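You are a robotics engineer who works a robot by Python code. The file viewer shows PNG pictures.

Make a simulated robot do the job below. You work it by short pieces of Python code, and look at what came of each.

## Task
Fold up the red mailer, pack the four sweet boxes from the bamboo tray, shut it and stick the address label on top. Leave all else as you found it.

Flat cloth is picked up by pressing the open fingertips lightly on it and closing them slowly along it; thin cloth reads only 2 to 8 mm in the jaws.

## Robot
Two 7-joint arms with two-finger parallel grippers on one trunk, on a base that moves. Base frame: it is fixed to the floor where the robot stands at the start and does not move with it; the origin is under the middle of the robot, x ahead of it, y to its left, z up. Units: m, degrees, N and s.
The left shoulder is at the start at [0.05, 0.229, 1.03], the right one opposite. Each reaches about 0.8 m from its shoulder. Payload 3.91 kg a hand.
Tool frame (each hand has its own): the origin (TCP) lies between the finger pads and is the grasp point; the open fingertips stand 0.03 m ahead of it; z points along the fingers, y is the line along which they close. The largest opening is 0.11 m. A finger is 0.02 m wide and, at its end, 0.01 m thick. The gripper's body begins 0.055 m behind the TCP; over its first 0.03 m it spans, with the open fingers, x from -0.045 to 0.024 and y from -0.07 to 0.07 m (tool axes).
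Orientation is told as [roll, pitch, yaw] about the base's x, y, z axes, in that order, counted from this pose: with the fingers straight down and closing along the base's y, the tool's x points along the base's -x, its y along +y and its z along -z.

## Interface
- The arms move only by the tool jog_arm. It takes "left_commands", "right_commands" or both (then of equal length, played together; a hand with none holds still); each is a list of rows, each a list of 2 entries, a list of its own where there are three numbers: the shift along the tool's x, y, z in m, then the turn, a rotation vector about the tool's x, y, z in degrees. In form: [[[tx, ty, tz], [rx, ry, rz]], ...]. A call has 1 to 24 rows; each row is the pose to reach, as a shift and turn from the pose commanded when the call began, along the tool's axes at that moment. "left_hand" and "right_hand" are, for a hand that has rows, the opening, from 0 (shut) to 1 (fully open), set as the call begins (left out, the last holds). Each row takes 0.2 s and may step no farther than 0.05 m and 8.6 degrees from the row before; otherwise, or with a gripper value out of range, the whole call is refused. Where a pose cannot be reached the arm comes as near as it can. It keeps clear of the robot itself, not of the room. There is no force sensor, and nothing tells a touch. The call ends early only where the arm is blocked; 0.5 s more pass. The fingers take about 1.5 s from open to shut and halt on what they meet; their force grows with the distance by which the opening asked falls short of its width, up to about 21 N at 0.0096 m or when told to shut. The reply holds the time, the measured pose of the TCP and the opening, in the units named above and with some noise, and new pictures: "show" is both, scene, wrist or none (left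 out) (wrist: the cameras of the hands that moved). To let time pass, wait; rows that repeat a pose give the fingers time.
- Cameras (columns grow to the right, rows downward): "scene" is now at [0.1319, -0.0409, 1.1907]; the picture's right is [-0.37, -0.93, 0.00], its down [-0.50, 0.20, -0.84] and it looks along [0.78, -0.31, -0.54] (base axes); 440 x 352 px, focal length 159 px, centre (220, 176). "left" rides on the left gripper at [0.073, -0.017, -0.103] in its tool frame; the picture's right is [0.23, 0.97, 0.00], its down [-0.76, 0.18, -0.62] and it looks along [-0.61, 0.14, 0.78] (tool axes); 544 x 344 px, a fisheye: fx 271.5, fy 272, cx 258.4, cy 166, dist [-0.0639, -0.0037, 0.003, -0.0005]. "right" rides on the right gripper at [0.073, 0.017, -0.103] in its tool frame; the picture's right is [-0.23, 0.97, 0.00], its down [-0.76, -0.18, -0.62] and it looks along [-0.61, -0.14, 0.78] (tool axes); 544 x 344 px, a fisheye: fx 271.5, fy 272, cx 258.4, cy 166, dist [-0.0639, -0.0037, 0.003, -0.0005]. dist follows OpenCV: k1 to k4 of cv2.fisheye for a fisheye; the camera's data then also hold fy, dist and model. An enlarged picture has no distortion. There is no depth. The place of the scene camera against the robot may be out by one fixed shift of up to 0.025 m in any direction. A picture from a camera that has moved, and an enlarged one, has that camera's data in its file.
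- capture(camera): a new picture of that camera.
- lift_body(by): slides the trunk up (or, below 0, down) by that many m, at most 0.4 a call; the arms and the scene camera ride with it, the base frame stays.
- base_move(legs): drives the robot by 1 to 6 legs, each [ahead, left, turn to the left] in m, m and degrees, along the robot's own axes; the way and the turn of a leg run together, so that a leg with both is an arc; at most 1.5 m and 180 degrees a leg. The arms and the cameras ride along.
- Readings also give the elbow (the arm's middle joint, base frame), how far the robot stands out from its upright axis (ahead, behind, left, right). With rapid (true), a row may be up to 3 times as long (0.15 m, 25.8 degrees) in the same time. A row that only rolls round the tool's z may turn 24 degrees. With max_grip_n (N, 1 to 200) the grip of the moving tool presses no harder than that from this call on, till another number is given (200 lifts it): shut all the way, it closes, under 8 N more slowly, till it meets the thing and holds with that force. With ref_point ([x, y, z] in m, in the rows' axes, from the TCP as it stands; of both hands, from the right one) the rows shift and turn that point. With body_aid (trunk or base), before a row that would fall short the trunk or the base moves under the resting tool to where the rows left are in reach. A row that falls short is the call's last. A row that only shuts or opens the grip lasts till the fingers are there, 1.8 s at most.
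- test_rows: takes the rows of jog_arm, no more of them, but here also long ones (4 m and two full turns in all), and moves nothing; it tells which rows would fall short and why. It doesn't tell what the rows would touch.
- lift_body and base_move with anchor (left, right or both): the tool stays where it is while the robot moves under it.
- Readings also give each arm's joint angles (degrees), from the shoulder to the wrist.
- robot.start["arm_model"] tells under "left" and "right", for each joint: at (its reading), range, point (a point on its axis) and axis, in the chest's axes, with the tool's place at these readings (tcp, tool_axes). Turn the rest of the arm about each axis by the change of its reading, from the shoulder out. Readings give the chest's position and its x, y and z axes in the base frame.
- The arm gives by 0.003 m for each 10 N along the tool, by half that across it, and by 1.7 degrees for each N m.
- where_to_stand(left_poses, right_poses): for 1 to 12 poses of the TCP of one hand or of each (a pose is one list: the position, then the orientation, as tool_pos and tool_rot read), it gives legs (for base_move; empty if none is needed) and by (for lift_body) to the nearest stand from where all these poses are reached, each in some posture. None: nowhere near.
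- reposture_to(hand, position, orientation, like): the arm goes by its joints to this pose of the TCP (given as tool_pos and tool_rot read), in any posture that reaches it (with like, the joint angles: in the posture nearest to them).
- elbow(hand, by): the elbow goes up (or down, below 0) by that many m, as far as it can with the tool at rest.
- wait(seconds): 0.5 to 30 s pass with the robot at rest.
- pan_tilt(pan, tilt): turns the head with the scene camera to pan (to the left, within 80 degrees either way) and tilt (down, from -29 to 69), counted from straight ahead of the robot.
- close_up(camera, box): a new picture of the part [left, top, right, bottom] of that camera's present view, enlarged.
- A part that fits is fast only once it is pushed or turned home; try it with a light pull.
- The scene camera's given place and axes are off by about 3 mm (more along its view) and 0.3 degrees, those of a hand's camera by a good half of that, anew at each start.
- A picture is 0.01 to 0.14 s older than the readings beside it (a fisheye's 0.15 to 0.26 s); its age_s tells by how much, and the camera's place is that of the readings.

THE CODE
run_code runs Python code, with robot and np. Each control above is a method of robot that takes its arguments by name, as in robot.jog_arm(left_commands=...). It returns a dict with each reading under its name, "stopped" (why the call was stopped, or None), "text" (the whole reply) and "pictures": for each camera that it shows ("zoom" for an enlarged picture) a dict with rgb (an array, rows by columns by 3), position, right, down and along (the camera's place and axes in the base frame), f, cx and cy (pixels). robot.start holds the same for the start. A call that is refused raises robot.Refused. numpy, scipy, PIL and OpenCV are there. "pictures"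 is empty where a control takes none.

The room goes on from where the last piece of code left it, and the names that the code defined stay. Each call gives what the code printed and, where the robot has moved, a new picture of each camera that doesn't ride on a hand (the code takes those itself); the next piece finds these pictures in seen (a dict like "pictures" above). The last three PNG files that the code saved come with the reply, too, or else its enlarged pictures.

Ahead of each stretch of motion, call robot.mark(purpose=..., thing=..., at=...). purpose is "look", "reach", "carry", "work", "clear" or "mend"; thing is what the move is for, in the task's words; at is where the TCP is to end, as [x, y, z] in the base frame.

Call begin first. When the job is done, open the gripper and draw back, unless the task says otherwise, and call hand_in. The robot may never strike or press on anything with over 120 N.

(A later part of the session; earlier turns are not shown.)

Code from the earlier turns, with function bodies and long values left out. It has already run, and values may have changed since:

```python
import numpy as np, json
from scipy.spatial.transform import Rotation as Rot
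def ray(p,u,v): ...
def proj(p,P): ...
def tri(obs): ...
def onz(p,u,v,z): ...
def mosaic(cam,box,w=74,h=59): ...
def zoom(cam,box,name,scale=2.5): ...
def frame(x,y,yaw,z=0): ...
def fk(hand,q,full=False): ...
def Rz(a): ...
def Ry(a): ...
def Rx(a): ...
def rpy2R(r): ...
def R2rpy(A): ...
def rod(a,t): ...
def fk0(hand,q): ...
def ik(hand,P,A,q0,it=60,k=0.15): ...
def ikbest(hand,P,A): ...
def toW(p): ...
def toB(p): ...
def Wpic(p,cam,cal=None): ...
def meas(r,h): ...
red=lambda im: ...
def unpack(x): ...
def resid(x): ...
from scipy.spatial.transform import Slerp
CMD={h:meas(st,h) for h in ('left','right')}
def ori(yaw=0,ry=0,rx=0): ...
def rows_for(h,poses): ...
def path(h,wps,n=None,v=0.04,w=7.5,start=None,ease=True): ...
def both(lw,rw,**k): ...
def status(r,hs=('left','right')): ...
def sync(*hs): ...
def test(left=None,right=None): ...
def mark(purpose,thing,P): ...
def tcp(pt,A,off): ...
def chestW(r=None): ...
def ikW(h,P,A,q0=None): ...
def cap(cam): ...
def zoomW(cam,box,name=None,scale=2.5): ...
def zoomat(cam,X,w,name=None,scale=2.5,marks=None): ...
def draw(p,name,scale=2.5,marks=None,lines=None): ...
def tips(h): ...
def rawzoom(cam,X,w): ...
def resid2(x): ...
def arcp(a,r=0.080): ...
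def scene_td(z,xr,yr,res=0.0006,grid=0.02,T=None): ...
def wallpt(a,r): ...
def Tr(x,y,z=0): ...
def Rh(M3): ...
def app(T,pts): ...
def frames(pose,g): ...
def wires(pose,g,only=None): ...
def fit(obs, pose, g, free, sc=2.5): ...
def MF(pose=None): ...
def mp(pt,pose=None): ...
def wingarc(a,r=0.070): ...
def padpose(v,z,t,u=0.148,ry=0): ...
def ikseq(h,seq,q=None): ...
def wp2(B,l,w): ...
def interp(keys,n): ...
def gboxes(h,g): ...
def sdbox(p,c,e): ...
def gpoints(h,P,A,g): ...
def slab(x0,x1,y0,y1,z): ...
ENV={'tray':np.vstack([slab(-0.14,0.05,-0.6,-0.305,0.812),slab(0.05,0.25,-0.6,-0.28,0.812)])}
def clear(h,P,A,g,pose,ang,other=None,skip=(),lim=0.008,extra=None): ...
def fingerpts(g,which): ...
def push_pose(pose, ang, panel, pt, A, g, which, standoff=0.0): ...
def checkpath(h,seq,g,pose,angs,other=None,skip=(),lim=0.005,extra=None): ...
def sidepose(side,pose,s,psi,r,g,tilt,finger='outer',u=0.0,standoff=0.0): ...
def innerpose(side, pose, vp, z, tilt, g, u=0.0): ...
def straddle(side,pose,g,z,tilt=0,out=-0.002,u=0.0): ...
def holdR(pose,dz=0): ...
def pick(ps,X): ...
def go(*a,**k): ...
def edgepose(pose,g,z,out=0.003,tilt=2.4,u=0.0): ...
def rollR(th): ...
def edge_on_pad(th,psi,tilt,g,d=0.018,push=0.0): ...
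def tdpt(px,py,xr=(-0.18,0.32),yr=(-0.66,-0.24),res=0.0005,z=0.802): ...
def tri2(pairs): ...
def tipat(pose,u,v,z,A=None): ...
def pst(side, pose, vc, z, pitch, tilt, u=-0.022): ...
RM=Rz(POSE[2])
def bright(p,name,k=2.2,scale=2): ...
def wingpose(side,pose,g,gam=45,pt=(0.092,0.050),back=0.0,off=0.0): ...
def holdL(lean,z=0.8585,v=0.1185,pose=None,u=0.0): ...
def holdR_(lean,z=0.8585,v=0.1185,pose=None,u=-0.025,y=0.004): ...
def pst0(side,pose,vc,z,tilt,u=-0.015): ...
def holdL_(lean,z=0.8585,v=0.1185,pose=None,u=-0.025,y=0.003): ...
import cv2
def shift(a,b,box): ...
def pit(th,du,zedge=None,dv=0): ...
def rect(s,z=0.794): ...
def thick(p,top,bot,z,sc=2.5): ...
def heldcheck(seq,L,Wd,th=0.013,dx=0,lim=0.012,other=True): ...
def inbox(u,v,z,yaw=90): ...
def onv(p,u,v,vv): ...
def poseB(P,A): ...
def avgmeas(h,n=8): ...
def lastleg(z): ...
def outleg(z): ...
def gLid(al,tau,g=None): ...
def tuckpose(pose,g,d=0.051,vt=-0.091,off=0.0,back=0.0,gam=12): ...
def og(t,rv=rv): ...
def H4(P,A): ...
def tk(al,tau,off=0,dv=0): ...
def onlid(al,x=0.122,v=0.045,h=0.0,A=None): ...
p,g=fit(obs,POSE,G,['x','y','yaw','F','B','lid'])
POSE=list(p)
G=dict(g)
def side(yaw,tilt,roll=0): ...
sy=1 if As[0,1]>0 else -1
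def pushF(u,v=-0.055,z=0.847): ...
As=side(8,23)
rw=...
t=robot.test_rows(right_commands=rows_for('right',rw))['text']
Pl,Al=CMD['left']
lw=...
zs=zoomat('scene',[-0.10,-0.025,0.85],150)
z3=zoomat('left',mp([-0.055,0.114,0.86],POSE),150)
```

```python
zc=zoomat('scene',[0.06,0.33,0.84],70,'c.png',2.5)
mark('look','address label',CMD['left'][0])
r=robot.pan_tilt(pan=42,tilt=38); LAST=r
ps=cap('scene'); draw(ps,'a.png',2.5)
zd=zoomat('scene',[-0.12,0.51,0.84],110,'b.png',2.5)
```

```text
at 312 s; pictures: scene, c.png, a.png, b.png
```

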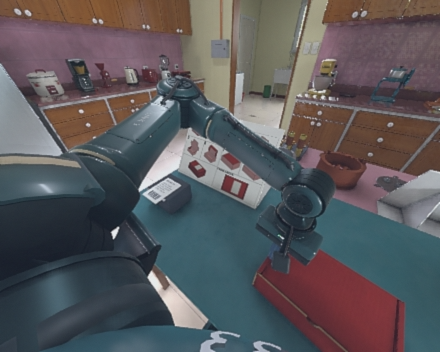

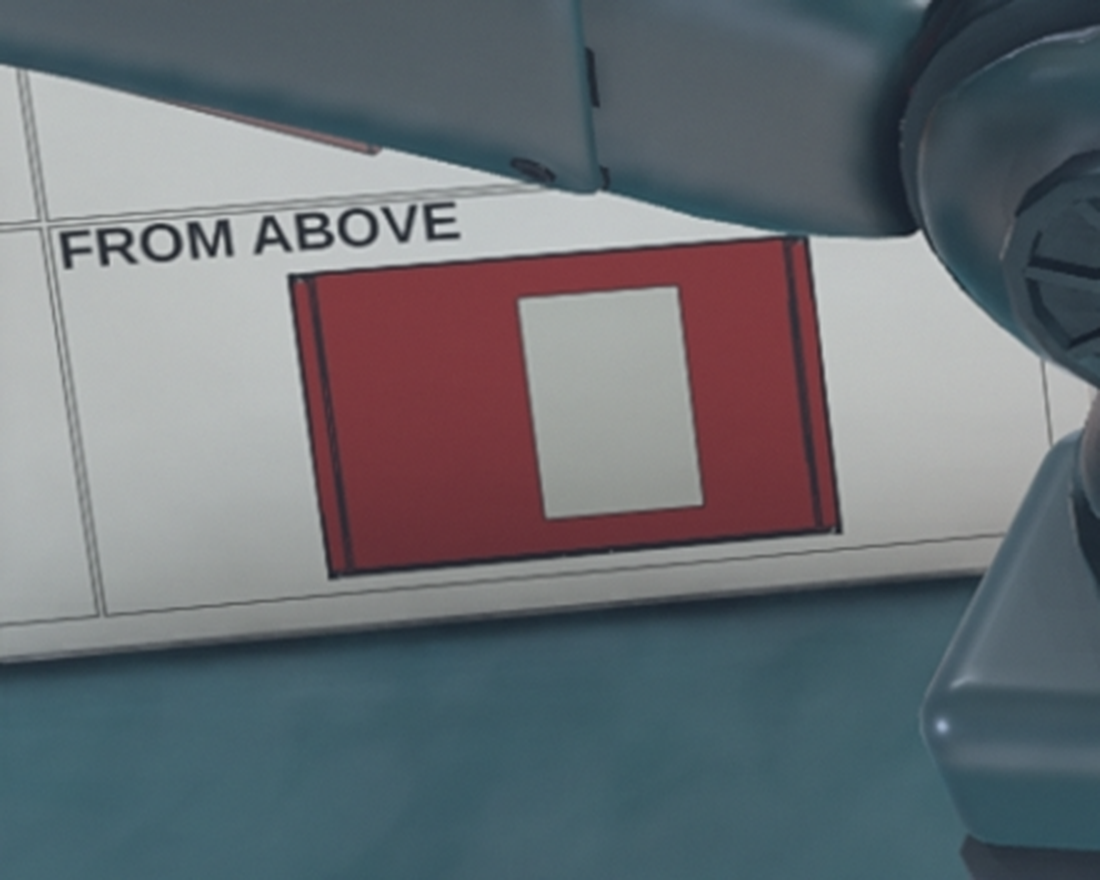

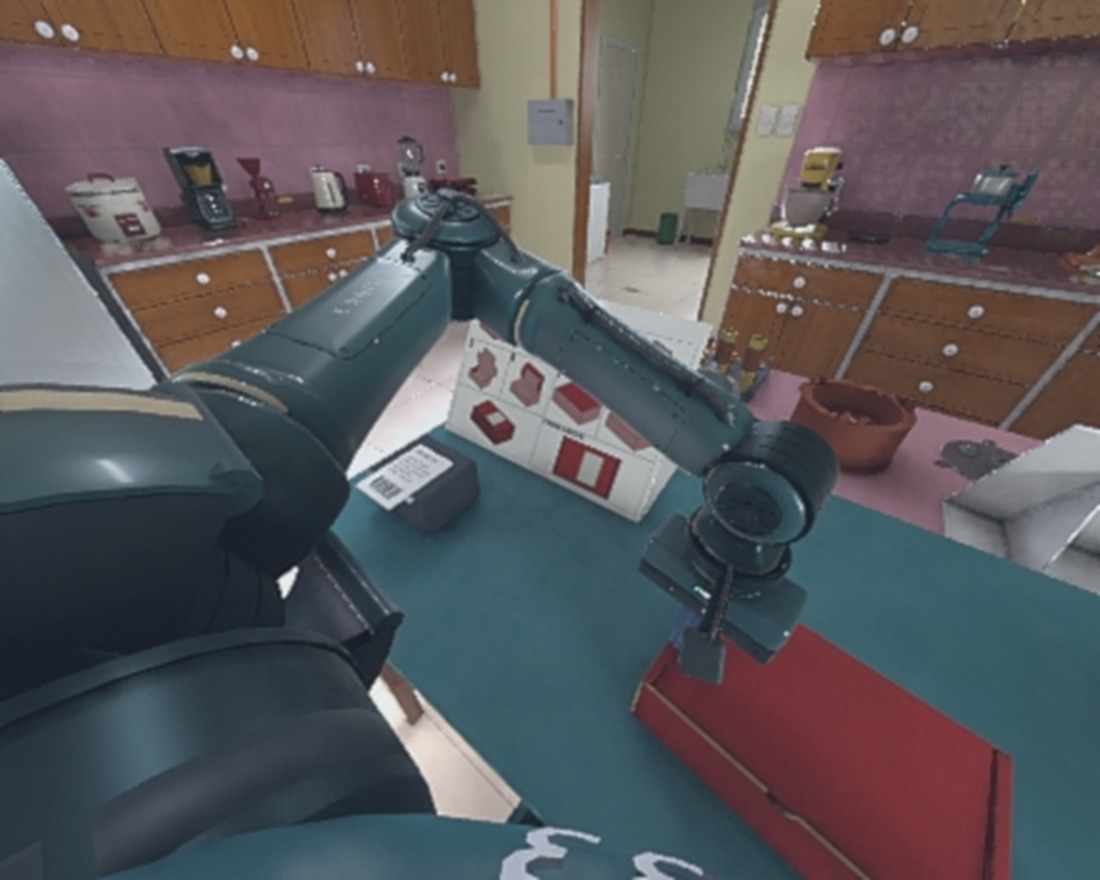

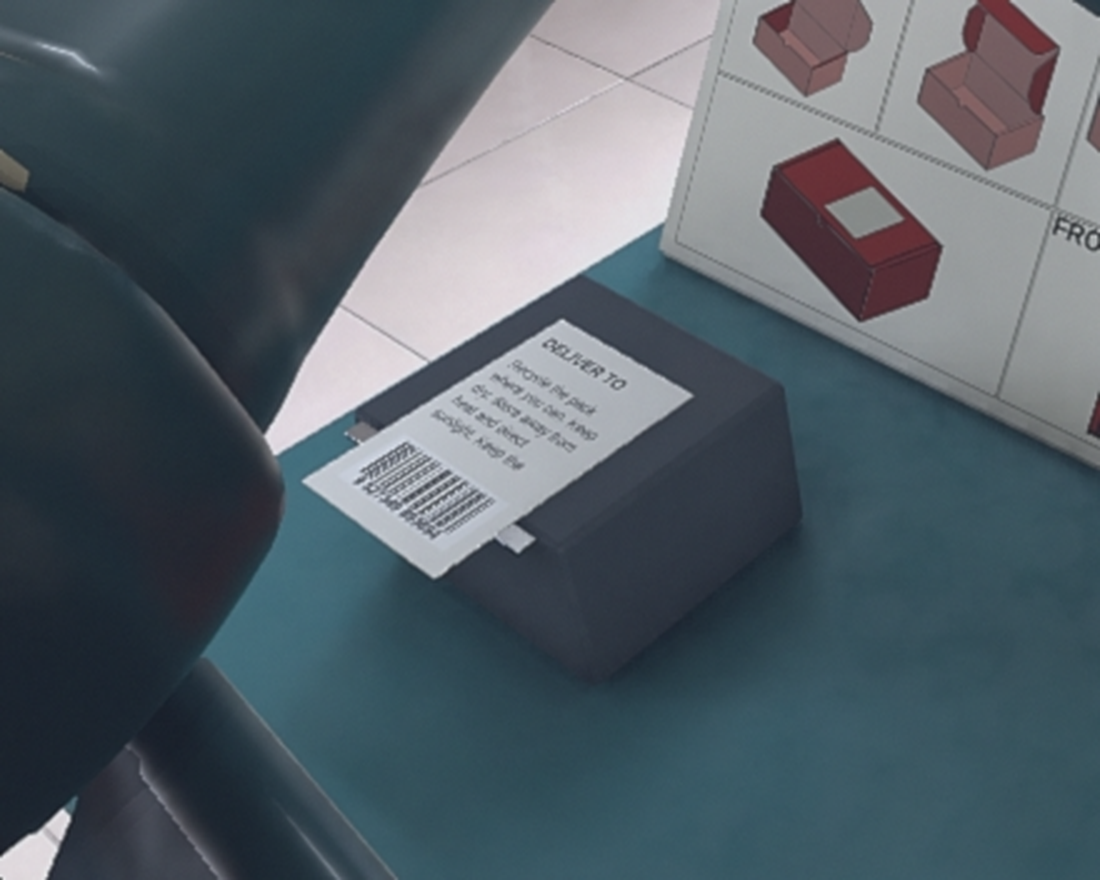

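```python
Hm=cv2.getPerspectiveTransform(np.float32([(289,275),(807,235),(841,532),(330,578)]),np.float32([(0.0795,0.1235),(0.0795,-0.1235),(-0.0795,-0.1235),(-0.0795,0.1235)]))
lc=cv2.perspectiveTransform(np.float32([[(517,297),(679,286),(704,505),(546,520)]]),Hm)[0]; print(lc.round(4),lc.mean(0))
for nm,b,t in (('FR',(597,683),(560,548)),('BR',(802,518),(780,387))):
    X=onz(zd,b[0]/2.5,b[1]/2.5,0.780); zs_=np.arange(0.8,0.9,0.0002); d=[np.linalg.norm(proj(zd,np.r_[X[:2],q])*2.5-t) for q in zs_]; print(nm,X.round(4),zs_[np.argmin(d)].round(4),round(min(d),1))
LP={'NL':(303,481),'NR':(437,579),'FR':(694,396),'FL':(561,319)}
for zz in (0.855,0.86):
    c={k:onz(zd,v[0]/2.5,v[1]/2.5,zz) for k,v in LP.items()}; print(zz,{k:v.round(4) for k,v in c.items()})
    print([round(np.linalg.norm(c[a]-c[b]),4) for a,b in (('NL','NR'),('FL','FR'),('NL','FL'),('NR','FR'))],'yaw',np.degrees(np.arctan2(*(c['FL']+c['FR']-c['NL']-c['NR'])[1::-1])))
    print('disp',[onz(zd,u/2.5,v/2.5,zz).round(4) for u,v in ((560,548),(780,387),(583,272),(358,415))],'bar',[onz(zd,u/2.5,v/2.5,zz-0.002).round(4) for u,v in ((520,553),(535,540),(346,433))])
zl=zoomat('left',[-0.12,0.51,0.85],70); bright(zl,'a.png',1.2,2)
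zd2=zoomat('scene',[-0.165,0.49,0.85],45,'b.png',2.5)
zk=zoomW('right',[150,80,250,180]); bright(zk,'c.png',1.0,2)
```

```text
[[ 0.059   0.0185]
 [ 0.058  -0.0591]
 [-0.0586 -0.0585]
 [-0.0591  0.0181]] [-0.0002 -0.0203]
FR [-0.1539  0.4506  0.78  ] 0.8516 2.2
BR [-0.0482  0.4597  0.78  ] 0.8514 2.0
0.855 {'NL': array([-0.1974,  0.5428,  0.855 ]), 'NR': array([-0.1899,  0.4653,  0.855 ]), 'FR': array([-0.0763,  0.4767,  0.855 ]), 'FL': array([-0.0833,  0.5543,  0.855 ])}
[np.float64(0.0778), np.float64(0.078), np.float64(0.1146), np.float64(0.1142)] yaw 5.743006174756949
disp [array([-0.1546,  0.447 ,  0.855 ]), array([-0.0512,  0.4566,  0.855 ]), array([-0.0593,  0.5746,  0.855 ]), array([-0.1667,  0.561 ,  0.855 ])] bar [array([-0.1642,  0.4571,  0.853 ]), array([-0.1574,  0.4585,  0.853 ]), array([-0.1739,  0.5575,  0.853 ])]
0.86 {'NL': array([-0.1988,  0.5367,  0.86  ]), 'NR': array([-0.1915,  0.4603,  0.86  ]), 'FR': array([-0.0793,  0.4715,  0.86  ]), 'FL': array([-0.0862,  0.5482,  0.86  ])}
[np.float64(0.0768), np.float64(0.077), np.float64(0.1132), np.float64(0.1128)] yaw 5.743006174756916
disp [array([-0.1566,  0.4422,  0.86  ]), array([-0.0545,  0.4516,  0.86  ]), array([-0.0625,  0.5682,  0.86  ]), array([-0.1686,  0.5548,  0.86  ])] bar [array([-0.1661,  0.4521,  0.858 ]), array([-0.1594,  0.4536,  0.858 ]), array([-0.1757,  0.5513,  0.858 ])]
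at 312 s; pictures: a.png, b.png, c.png
```

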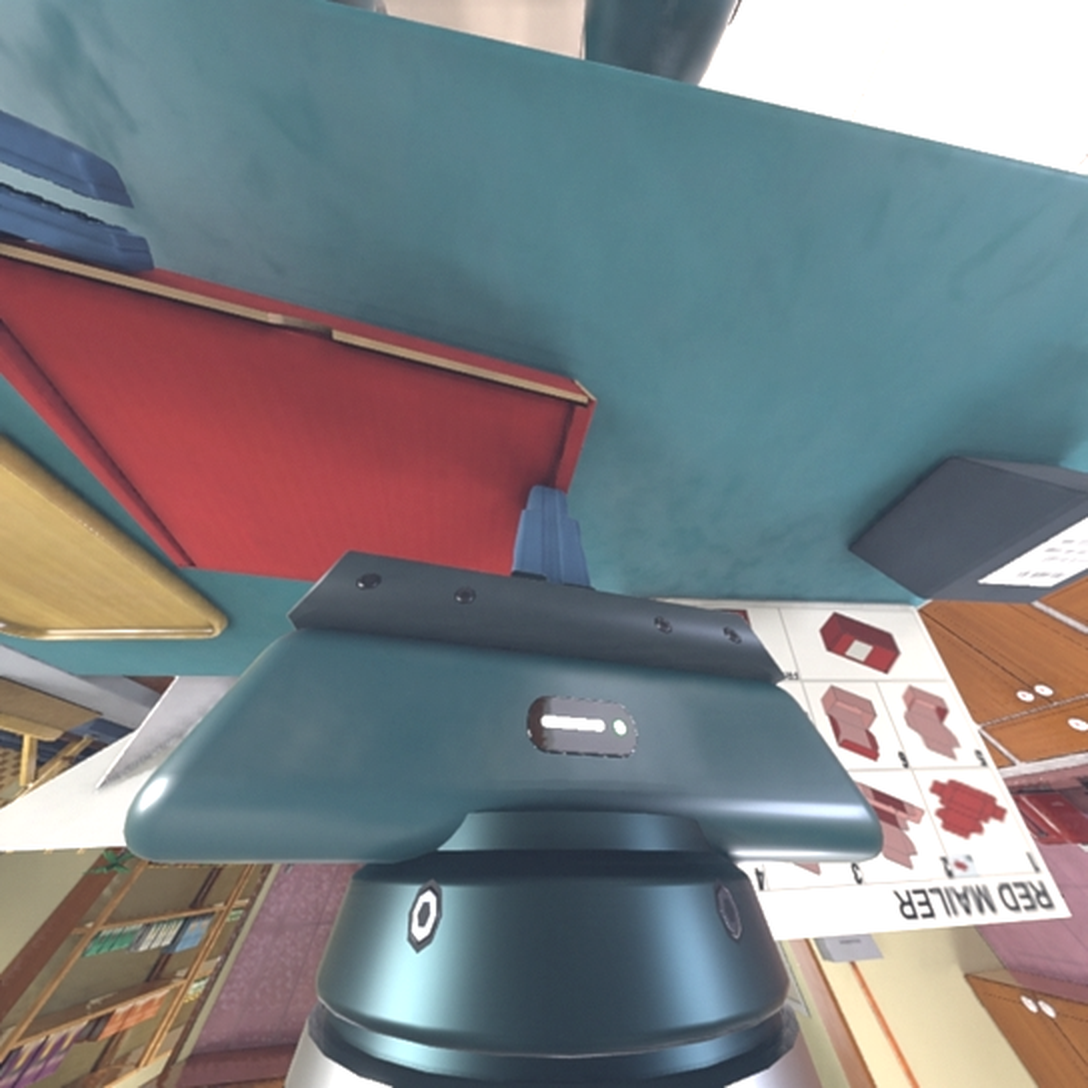

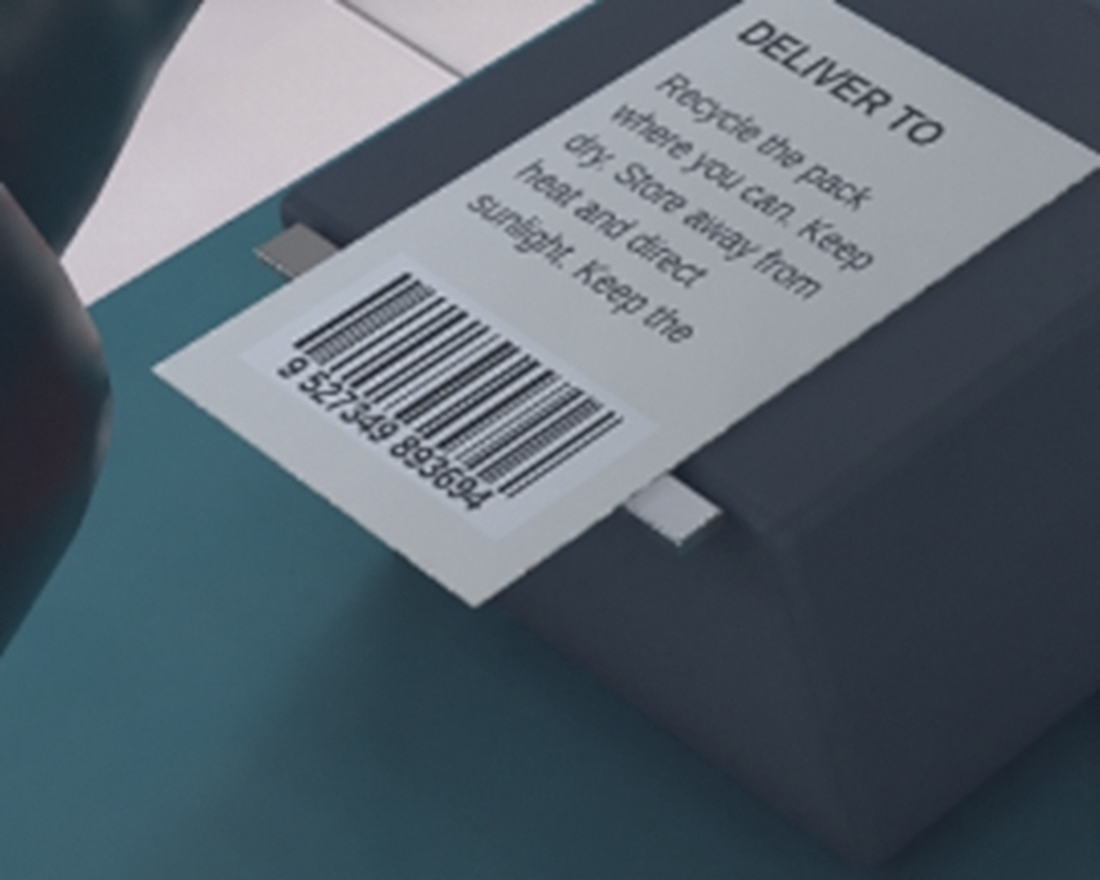

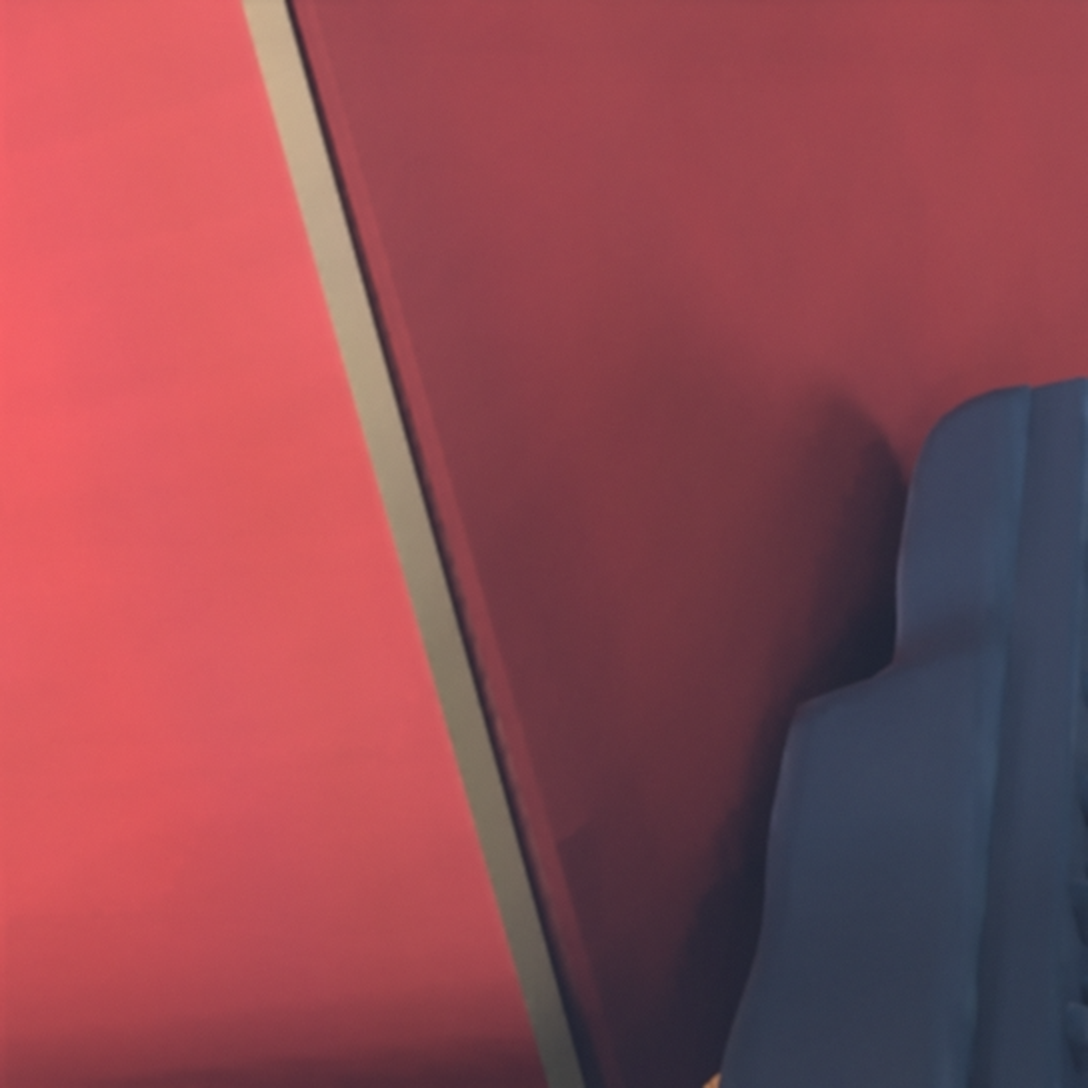

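```python
print('table edge',[onz(zl,u/2,v/2,0.78).round(3) for u,v in ((390,18),(585,58),(705,87),(1080,174))])
G['F']=89.3
def ridgeR(z,tilt=80,v=-0.1155,u=-0.02): A=side(0,tilt); return (tcp(mp([u,v,z],POSE),A,[-0.007 if tilt>89 else -0.0085,0,0.03]),A)
A80=side(0,80); print(A80.round(2))
def ridgeR(z,tilt=80,v=-0.1155,u=-0.02): A=side(0,tilt); return (tcp(mp([u,v,z],POSE),A,[0.0085,0,0.03]),A)
print([(ridgeR(0.86)[0]+A80@[x,0,0.03]).round(4) for x in (0.01,-0.01)])
Pr,Ar=CMD['right']
rw=[(Pr+RM@[-0.005,0,0.001],Ar)]+path('right',[(Pr+[-0.008,-0.012,0.03],side(6,32)),(np.array([-0.135,-0.15,0.912]),side(3,56)),ridgeR(0.874)],start=(Pr+RM@[-0.005,0,0.001],Ar),w=8.2)+[ridgeR(z) for z in (0.865,0.860,0.8565)]
checkpath('right',rw,0.004,POSE,G,(*CMD['left'],0),lim=0.005)
t=robot.test_rows(right_commands=rows_for('right',rw))['text']; print(t,len(rw))
```

```text
table edge [array([-0.25 , -0.001,  0.78 ]), array([-0.259,  0.078,  0.78 ]), array([-0.265,  0.132,  0.78 ]), array([-0.286,  0.341,  0.78 ])]
[[-0.03 -1.    0.01]
 [-0.98  0.03  0.17]
 [-0.17  0.   -0.98]]
[array([-0.0965, -0.1376,  0.8597]), array([-0.0958, -0.1179,  0.8632])]
right 0 ['f-mid/F:5']
right 10 ['f+tip/tR:3', 'f+tip/iR:3']
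right 11 ['f-tip/lid:4', 'f+tip/eFR:4', 'f-tip/wR:4', 'f-tip/sR:4', 'f+tip/tR:-2', 'f+tip/iR:-2']
right 12 ['f-tip/lid:1', 'f+tip/eFR:1', 'f-tip/wR:1', 'f-tip/sR:4', 'f-tip/tR:-3', 'f-tip/iR:-3']
right hand would fall short: row 3, 4, 5, 6 (row 3: joint 4 at its end (1 is at the shoulder); short by 0.014 m and 5.0 degrees; another posture of the arm reaches the last pose; with body_aid the robot looks for a place from which the rows are in reach) 13
at 312 s; pictures: scene
```

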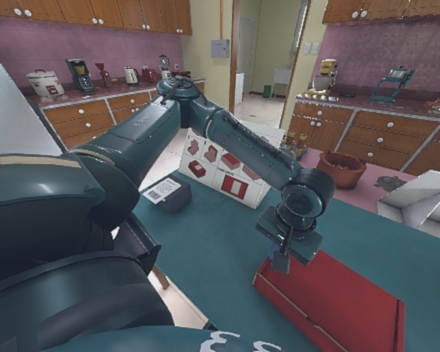

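```python
s0=(Pr+RM@[-0.005,0,0.002],Ar)
rw=[s0]+path('right',[(Pr+[-0.004,-0.012,0.036],side(2,24)),(np.array([-0.118,-0.138,0.905]),side(-4,42)),(np.array([-0.098,-0.138,0.908]),side(-2,65)),ridgeR(0.874)],start=s0,w=8.2)+[ridgeR(z) for z in (0.865,0.860,0.8565)]
checkpath('right',rw[:-3],0.004,POSE,G,(*CMD['left'],0),lim=0.005)
t=robot.test_rows(right_commands=rows_for('right',rw))['text']; print(t,len(rw)); assert 'every row' in t
mark('work','red mailer right side wall tabs',rw[-1][0])
go(right=rw[:2],quiet=True)
go(right=rw[2:],rh=0)
zs=zoomat('scene',[-0.09,-0.025,0.85],190); bright(zs,'b.png',1.3,2.5)
z3=zoomat('left',mp([-0.055,0.114,0.86],POSE),150); bright(z3,'c.png',1.5,1.6)
z4=zoomat('right',mp([-0.04,-0.114,0.86],POSE),220); bright(z4,'a.png',1.3,1.6)
```

```text
every row is in reach 13
right: P=[-0.0973 -0.1318  0.8929] err_mm=[-0.9  1.2  5.4] rot_err=[ 0.1 -0.6  0.1] gap=0.0 q=[49.2, 43.0, -53.7, 132.7, 73.2, -102.9, -11.3]
at 315 s; pictures: scene, b.png, c.png, a.png
```

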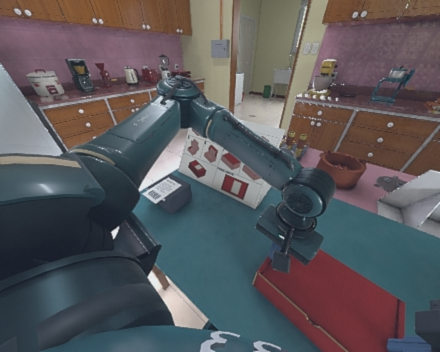

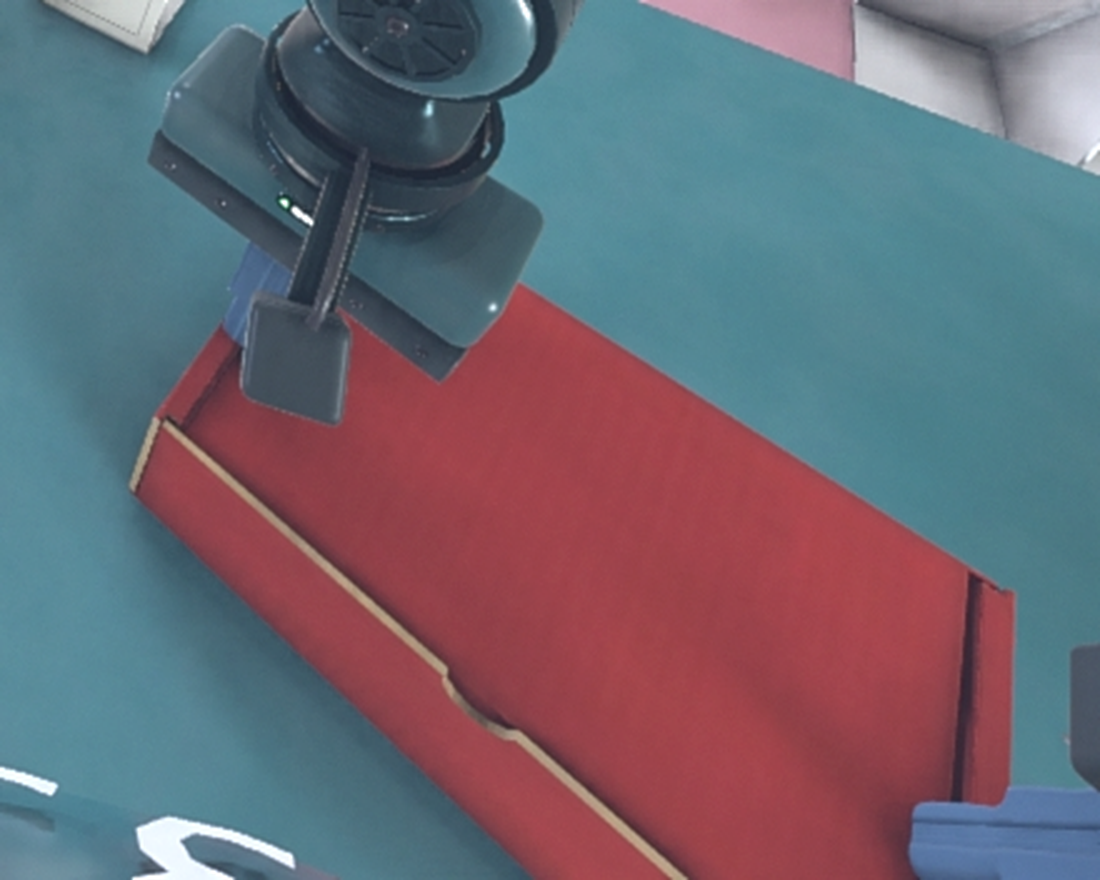

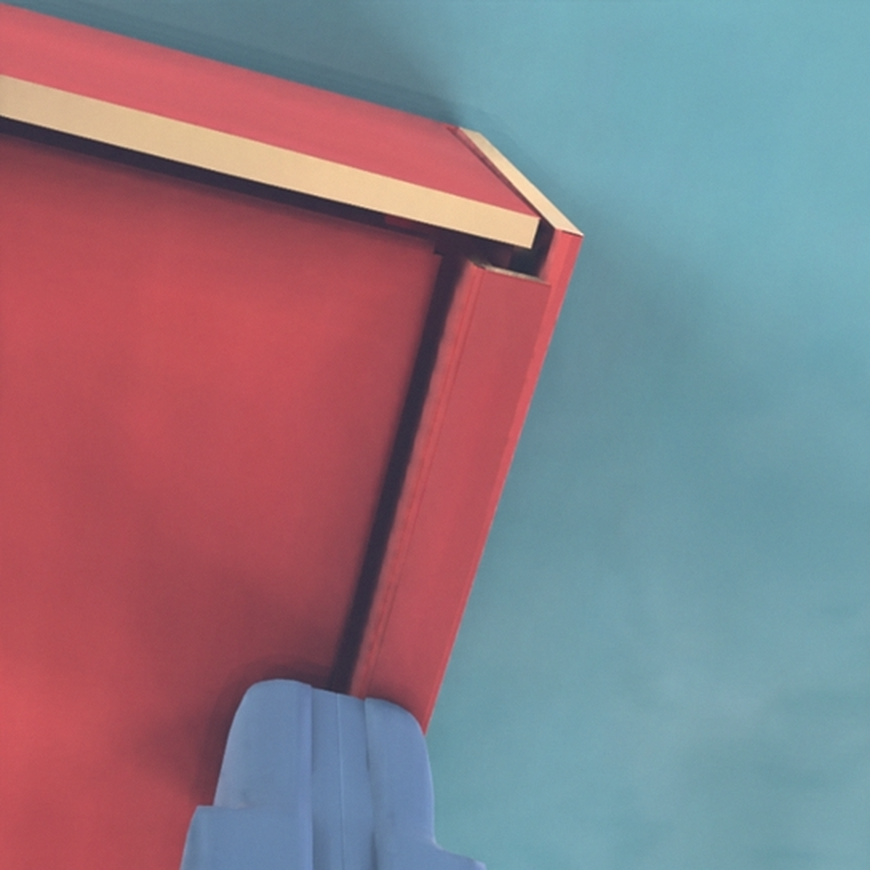

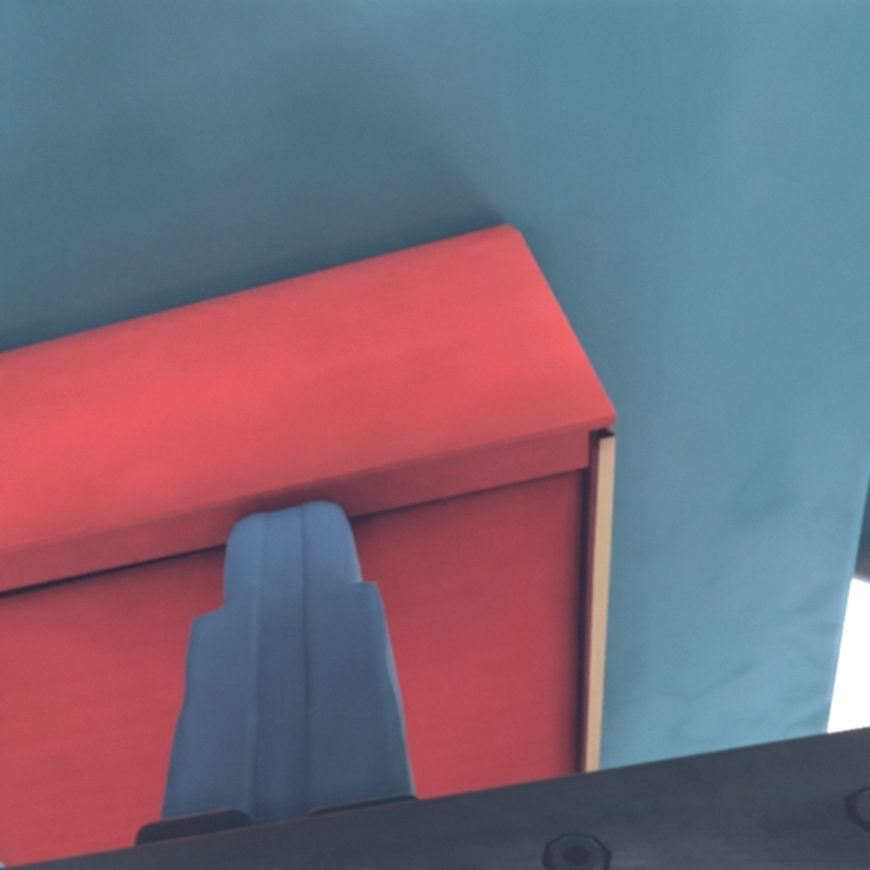

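```python
def flat(yaw,tilt,sg):
    z=Rz(yaw)@[np.cos(np.radians(tilt)),0,-np.sin(np.radians(tilt))]; x=Rz(yaw)@[0,sg,0]; return np.c_[x,np.cross(z,x),z]
LE=np.array([-0.1928,0.5075,0.852]); LY=5.7
for db in (0.10,0.14,0.18):
  for sg in (1,-1):
    sh=np.array([db,0,0]); A=flat(LY,3,sg); P=LE+Rz(LY)@[0.016,0,0]-0.03*A[:,2]
    A0=CMD['left'][1]; sl=Slerp([0,1],Rot.from_matrix([A0,A])); P0=CMD['left'][0]+[0,0,0.04]
    seq=[(P0+(P+sh-[0.05,0,0]-P0)*t,sl(t).as_matrix()) for t in (0.25,0.5,0.75,1)]+[(P+sh,A)]
    A2=flat(POSE[2],10,sg); P2=mp([-0.042,-0.02,0.88],POSE)-0.03*A2[:,2]
    seq+=[((P+P2)/2+sh+[0,0,0.05],A2),(P2+sh,A2)]
    o=ikseq('left',seq); print(db,sg,[x[2] for x in o],o[4][0],o[-1][0],max(x[1] for x in o))
```

```text
0.1 1 [0, 0, 0, 30, 31, 0, 26] [  5. 100. -80. 113. -78. -74.  75.] [  5.   3. -66. 117. -64. -74. -31.] 99.5
0.1 -1 [0, 0, 10, 1, 31, 0, 24] [  30.  100. -101.  113.   99.   70.   74.] [  0.   1. -62. 117. 114.  69. -33.] 55.9
0.14 1 [2, 0, 1, 31, 34, 0, 27] [  8.  98. -75. 110. -76. -67.  74.] [ 12.   4. -64. 113. -57. -74. -29.] 72.5
0.14 -1 [0, 0, 9, 0, 34, 0, 24] [  45.   98. -108.  110.  101.   62.   72.] [  7.   1. -59. 113. 120.  68. -32.] 31.0
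0.18 1 [3, 0, 4, 33, 37, 5, 28] [ 12.  94. -72. 107. -74. -59.  71.] [ 20.   5. -64. 108. -50. -74. -26.] 46.3
0.18 -1 [0, 0, 7, 0, 0, 0, 17] [ 136.  135. -147.  108.   62.   11.   79.] [  4.  -6. -49. 108. -59. -58. 142.] 75.8
at 315 s; pictures: none, as the robot has not moved
```

```python
def fkW(h,q):
    c,C=chestW(); P,A,pts=fk(h,q,True); return c+C@P,C@A,c+pts@C.T
sh=np.array([0.14,0,0]); A=flat(LY,3,1); Pg=LE+Rz(LY)@[0.016,0,0]-0.03*A[:,2]; Ppre=Pg-0.045*A[:,2]+[0,0,0.012]
q0=ikW('left',CMD['left'][0]+[0,0.01,0.045],CMD['left'][1],np.array(LAST['left_joint angles']))[0]
q1=ikW('left',Ppre+sh,A,np.array([8,98,-75,110,-76,-67,74.]))[0]; print(q0.round(),q1.round())
tot=0; prev=None
for t in np.linspace(0,1,11):
    P_,A_,pts=fkW('left',q0+(q1-q0)*t); P_=P_-sh
    gp=gpoints('left',P_,A_,0.02)
    if prev is not None: tot+=np.degrees(Rot.from_matrix(prev.T@A_).magnitude())
    prev=A_
    print(round(t,1),P_.round(3),'z',A_[:,2].round(2),'x',A_[:,0].round(2),'elbow',(pts[3]-sh).round(2),'minz',gp[:,2].min().round(3),round(tot))
```

```text
[ 100.   36. -100.  126.   95.  -84.   87.] [  4. 103. -80. 116. -78. -75.  75.]
0.0 [-0.229  0.101  0.93 ] z [ 0.    0.03 -1.  ] x [-1.    0.03 -0.  ] elbow [-0.25  0.39  1.16] minz 0.9 0
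0.1 [-0.183  0.129  0.895] z [ 0.15  0.01 -0.99] x [-0.99 -0.04 -0.15] elbow [-0.27  0.42  1.12] minz 0.863 10
0.2 [-0.148  0.175  0.859] z [ 0.3   0.06 -0.95] x [-0.95 -0.11 -0.31] elbow [-0.3   0.45  1.08] minz 0.827 20
0.3 [-0.128  0.235  0.827] z [ 0.43  0.17 -0.89] x [-0.88 -0.13 -0.45] elbow [-0.33  0.47  1.05] minz 0.794 31
0.4 [-0.124  0.304  0.803] z [ 0.53  0.32 -0.79] x [-0.81 -0.08 -0.58] elbow [-0.37  0.49  1.04] minz 0.77 42
0.5 [-0.134  0.373  0.792] z [ 0.61  0.46 -0.65] x [-0.74  0.04 -0.67] elbow [-0.41  0.51  1.04] minz 0.759 56
0.6 [-0.155  0.435  0.796] z [ 0.68  0.56 -0.47] x [-0.68  0.24 -0.69] elbow [-0.45  0.52  1.05] minz 0.75 70
0.7 [-0.179  0.481  0.811] z [ 0.76  0.59 -0.29] x [-0.61  0.48 -0.62] elbow [-0.48  0.53  1.07] minz 0.749 87
0.8 [-0.204  0.507  0.833] z [ 0.85  0.51 -0.13] x [-0.51  0.72 -0.47] elbow [-0.5   0.54  1.1 ] minz 0.766 104
0.9 [-0.227  0.513  0.854] z [ 0.94  0.34 -0.04] x [-0.34  0.91 -0.24] elbow [-0.51  0.54  1.13] minz 0.785 124
1.0 [-0.251  0.502  0.868] z [ 0.99  0.1  -0.05] x [-0.1  1.   0. ] elbow [-0.51  0.53  1.17] minz 0.803 144
at 315 s; pictures: none, as the robot has not moved
```

```python
oris=[fkW('left',q0+(q1-q0)*t)[1] for t in (0.2,0.4,0.6,0.8)]
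LW=[(np.array(P_),A_) for P_,A_ in zip([(-0.175,0.19,0.925),(-0.155,0.32,0.918),(-0.19,0.44,0.91),(-0.232,0.498,0.895)],oris)]+[(Ppre,A)]
st=(CMD['left'][0]+[0,0.01,0.045]-sh,CMD['left'][1])
lw=path('left',LW,start=st,v=0.045,w=8.3); print(len(lw))
o=ikseq('left',[(P_+sh,A_) for P_,A_ in lw],q0); print([x[2] for x in o],max(x[1] for x in o),o[-1][0])
ENV['disp']=np.array([LE*[1,1,0]+Rz(LY)@[a,b,0]+[0,0,c] for a in np.linspace(0.033,0.14,12) for b in np.linspace(-0.062,0.062,13) for c in (0.79,0.82,0.852)]+[LE+Rz(LY)@[a,b,0] for a in (0,0.015) for b in np.linspace(-0.039,0.039,9)])
checkpath('left',lw,0.025,POSE,G,lim=0.025)
```

```text
19
[16, 14, 11, 9, 8, 7, 6, 5, 4, 5, 7, 9, 12, 14, 17, 20, 24, 27, 28] 0.0 [  4. 103. -80. 116. -78. -75.  75.]
left 10 ['f-tip/disp:21']
left 11 ['f-tip/disp:19']
left 12 ['f-tip/disp:21']
left 13 ['f-tip/disp:22']
left 14 ['f-tip/disp:22']
left 15 ['f-tip/disp:24']
left 17 ['table:24']
left 18 ['table:23']
at 315 s; pictures: none, as the robot has not moved
```

```python
Pl,Al=CMD['left']; Pr,Ar=CMD['right']
mark('clear','red mailer',Pl+[0,0.01,0.045])
go(left=[(Pl+[0,0,0.008],Al),(Pl+[0,0.004,0.028],Al),(Pl+[0,0.01,0.045],Al)],right=[(Pr+[0,0,0.008],Ar),(Pr+[0.002,0,0.028],Ar),(Pr+[0.004,0,0.045],Ar)])
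m0={h:meas(LAST,h) for h in CMD}; c0=chestW()
mark('reach','address label',Pg)
r=robot.base_move(legs=[[-0.14,0,0]]); LAST=r; print(r['stopped'],r['robot x, y, heading'])
m1={h:meas(LAST,h) for h in CMD}; c1=chestW()
dR=c1[1]@c0[1].T; print('turn',Rot.from_matrix(dR).as_rotvec(degrees=True).round(2),'chest',(c1[0]-c0[0]).round(4),[(m1[h][0]-m0[h][0]).round(4) for h in CMD])
d=np.mean([m1[h][0]-m0[h][0] for h in CMD]+[c1[0]-c0[0]],0); d[2]=0
for h in CMD: CMD[h]=(CMD[h][0]+d,CMD[h][1])
lw=path('left',LW,v=0.045,w=8.3)
print(robot.test_rows(left_commands=rows_for('left',lw+[(Pg,A)]))['text'])
zd3=zoomat('scene',[-0.14,0.51,0.85],80); draw(zd3,'a.png',2.5,marks=[LE+Rz(LY)@[a,b,0] for a in (0,0.116) for b in (-0.039,0.039)])
zs=zoomat('scene',[-0.07,-0.02,0.85],170); draw(zs,'b.png',2.5,lines=wires(POSE,G,['lid','F']))
```

```text
left: P=[-0.089   0.1007  0.932 ] err_mm=[-0.1  0.   1.6] rot_err=[-0.3  0.2 -0.1] gap=0.0 q=[106.9, 35.1, -106.0, 126.4, 97.7, -78.7, 86.4]
right: P=[-0.0927 -0.1318  0.9312] err_mm=[-0.4  1.2 -1.3] rot_err=[ 0.1 -0.3  0. ] gap=0.0 q=[60.8, 44.6, -57.2, 132.2, 82.9, -101.7, -7.9]
None [0.1652, -0.3838, -22.1]
turn [-0.01 -0.01  0.09] chest [-0.1378 -0.0007  0.0003] [array([-0.1387,  0.0018, -0.0017]), array([-0.1379,  0.    ,  0.    ])]
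every row is in reach
at 317 s; pictures: scene, a.png, b.png
```

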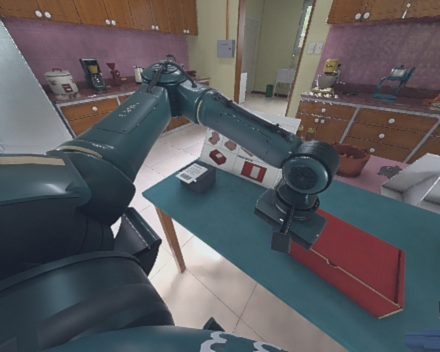

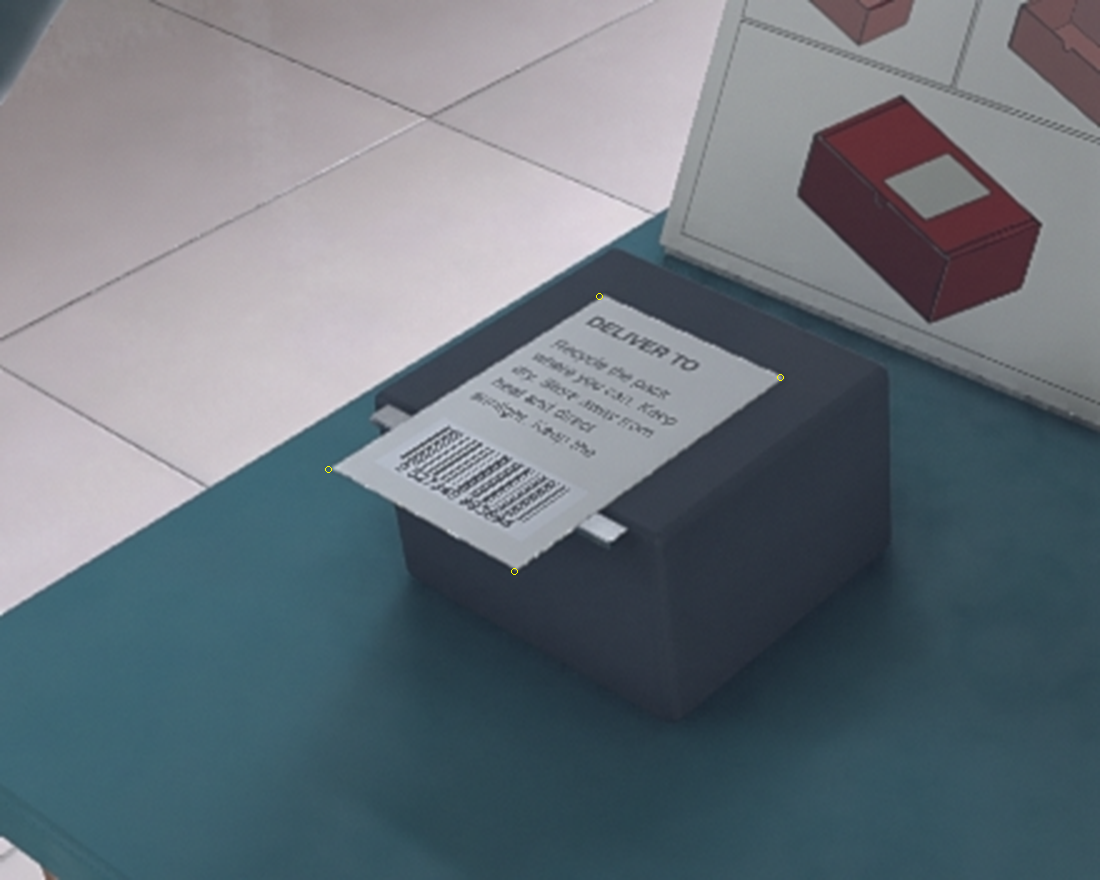

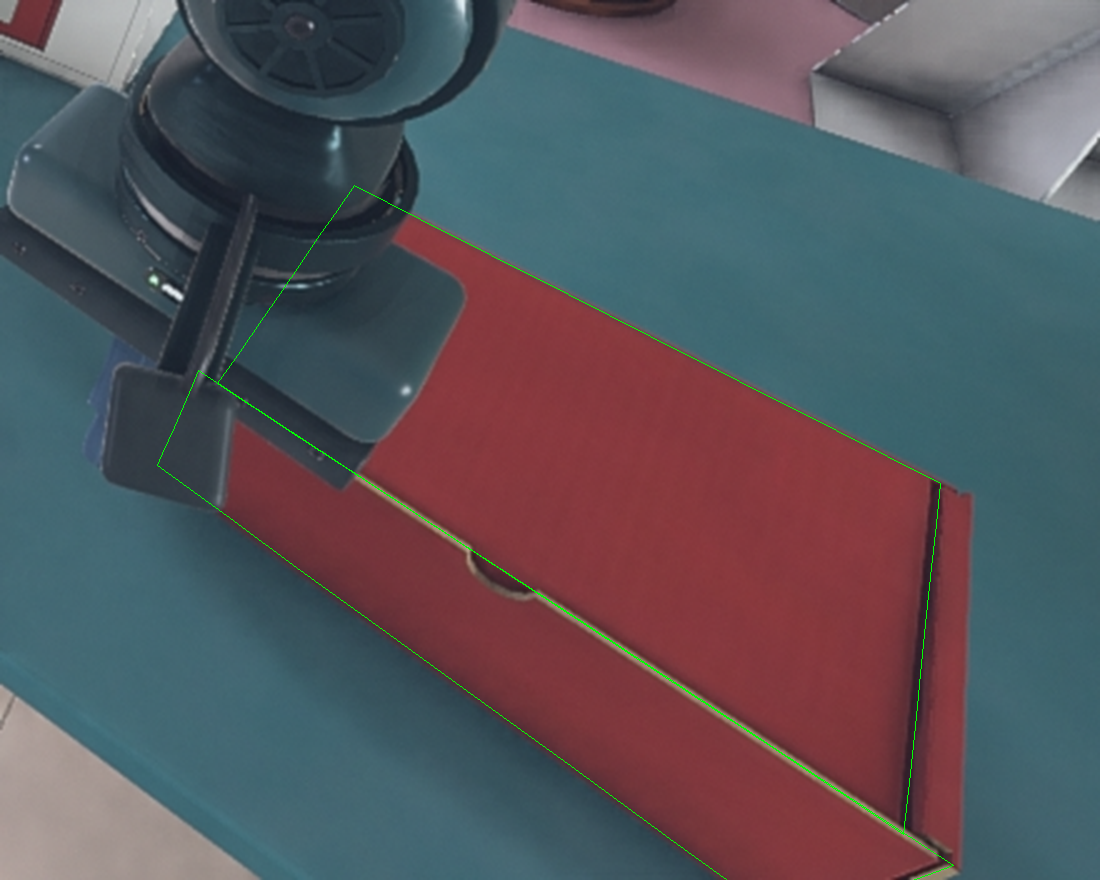

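```python
AL_=A.copy(); PgL=Pg.copy()
LW[-1]=(PgL-0.036*AL_[:,2]+[0,0,0.005],AL_)
lw=path('left',LW,v=0.045,w=8.3)
go(left=lw,lh=0.024/0.11)
def labrect(E=None,yaw=None): 
    E=LE if E is None else E; yaw=LY if yaw is None else yaw
    return [E+Rz(yaw)@[a,b,0] for a,b in ((0,0.039),(0,-0.039),(0.116,-0.039),(0.116,0.039),(0,0.039))]
zh=zoomat('left',LE+[0.01,0,0],260); q=dict(zh); q['rgb']=np.clip(zh['rgb']*1.3,0,255).astype(np.uint8); draw(q,'a.png',2,lines=[labrect()],marks=tips('left'))
zd4=zoomat('scene',[-0.2,0.51,0.85],80); draw(zd4,'b.png',2.5,lines=[labrect()],marks=tips('left'))
```

```text
left: P=[-0.2416  0.5047  0.8604] err_mm=[ 0.9  2.1 -0.1] rot_err=[-0.2  0.4 -0. ] gap=0.0239 q=[62.2, 104.4, -126.4, 114.4, -84.8, -60.5, 72.6]
at 322 s; pictures: scene, a.png, b.png
```

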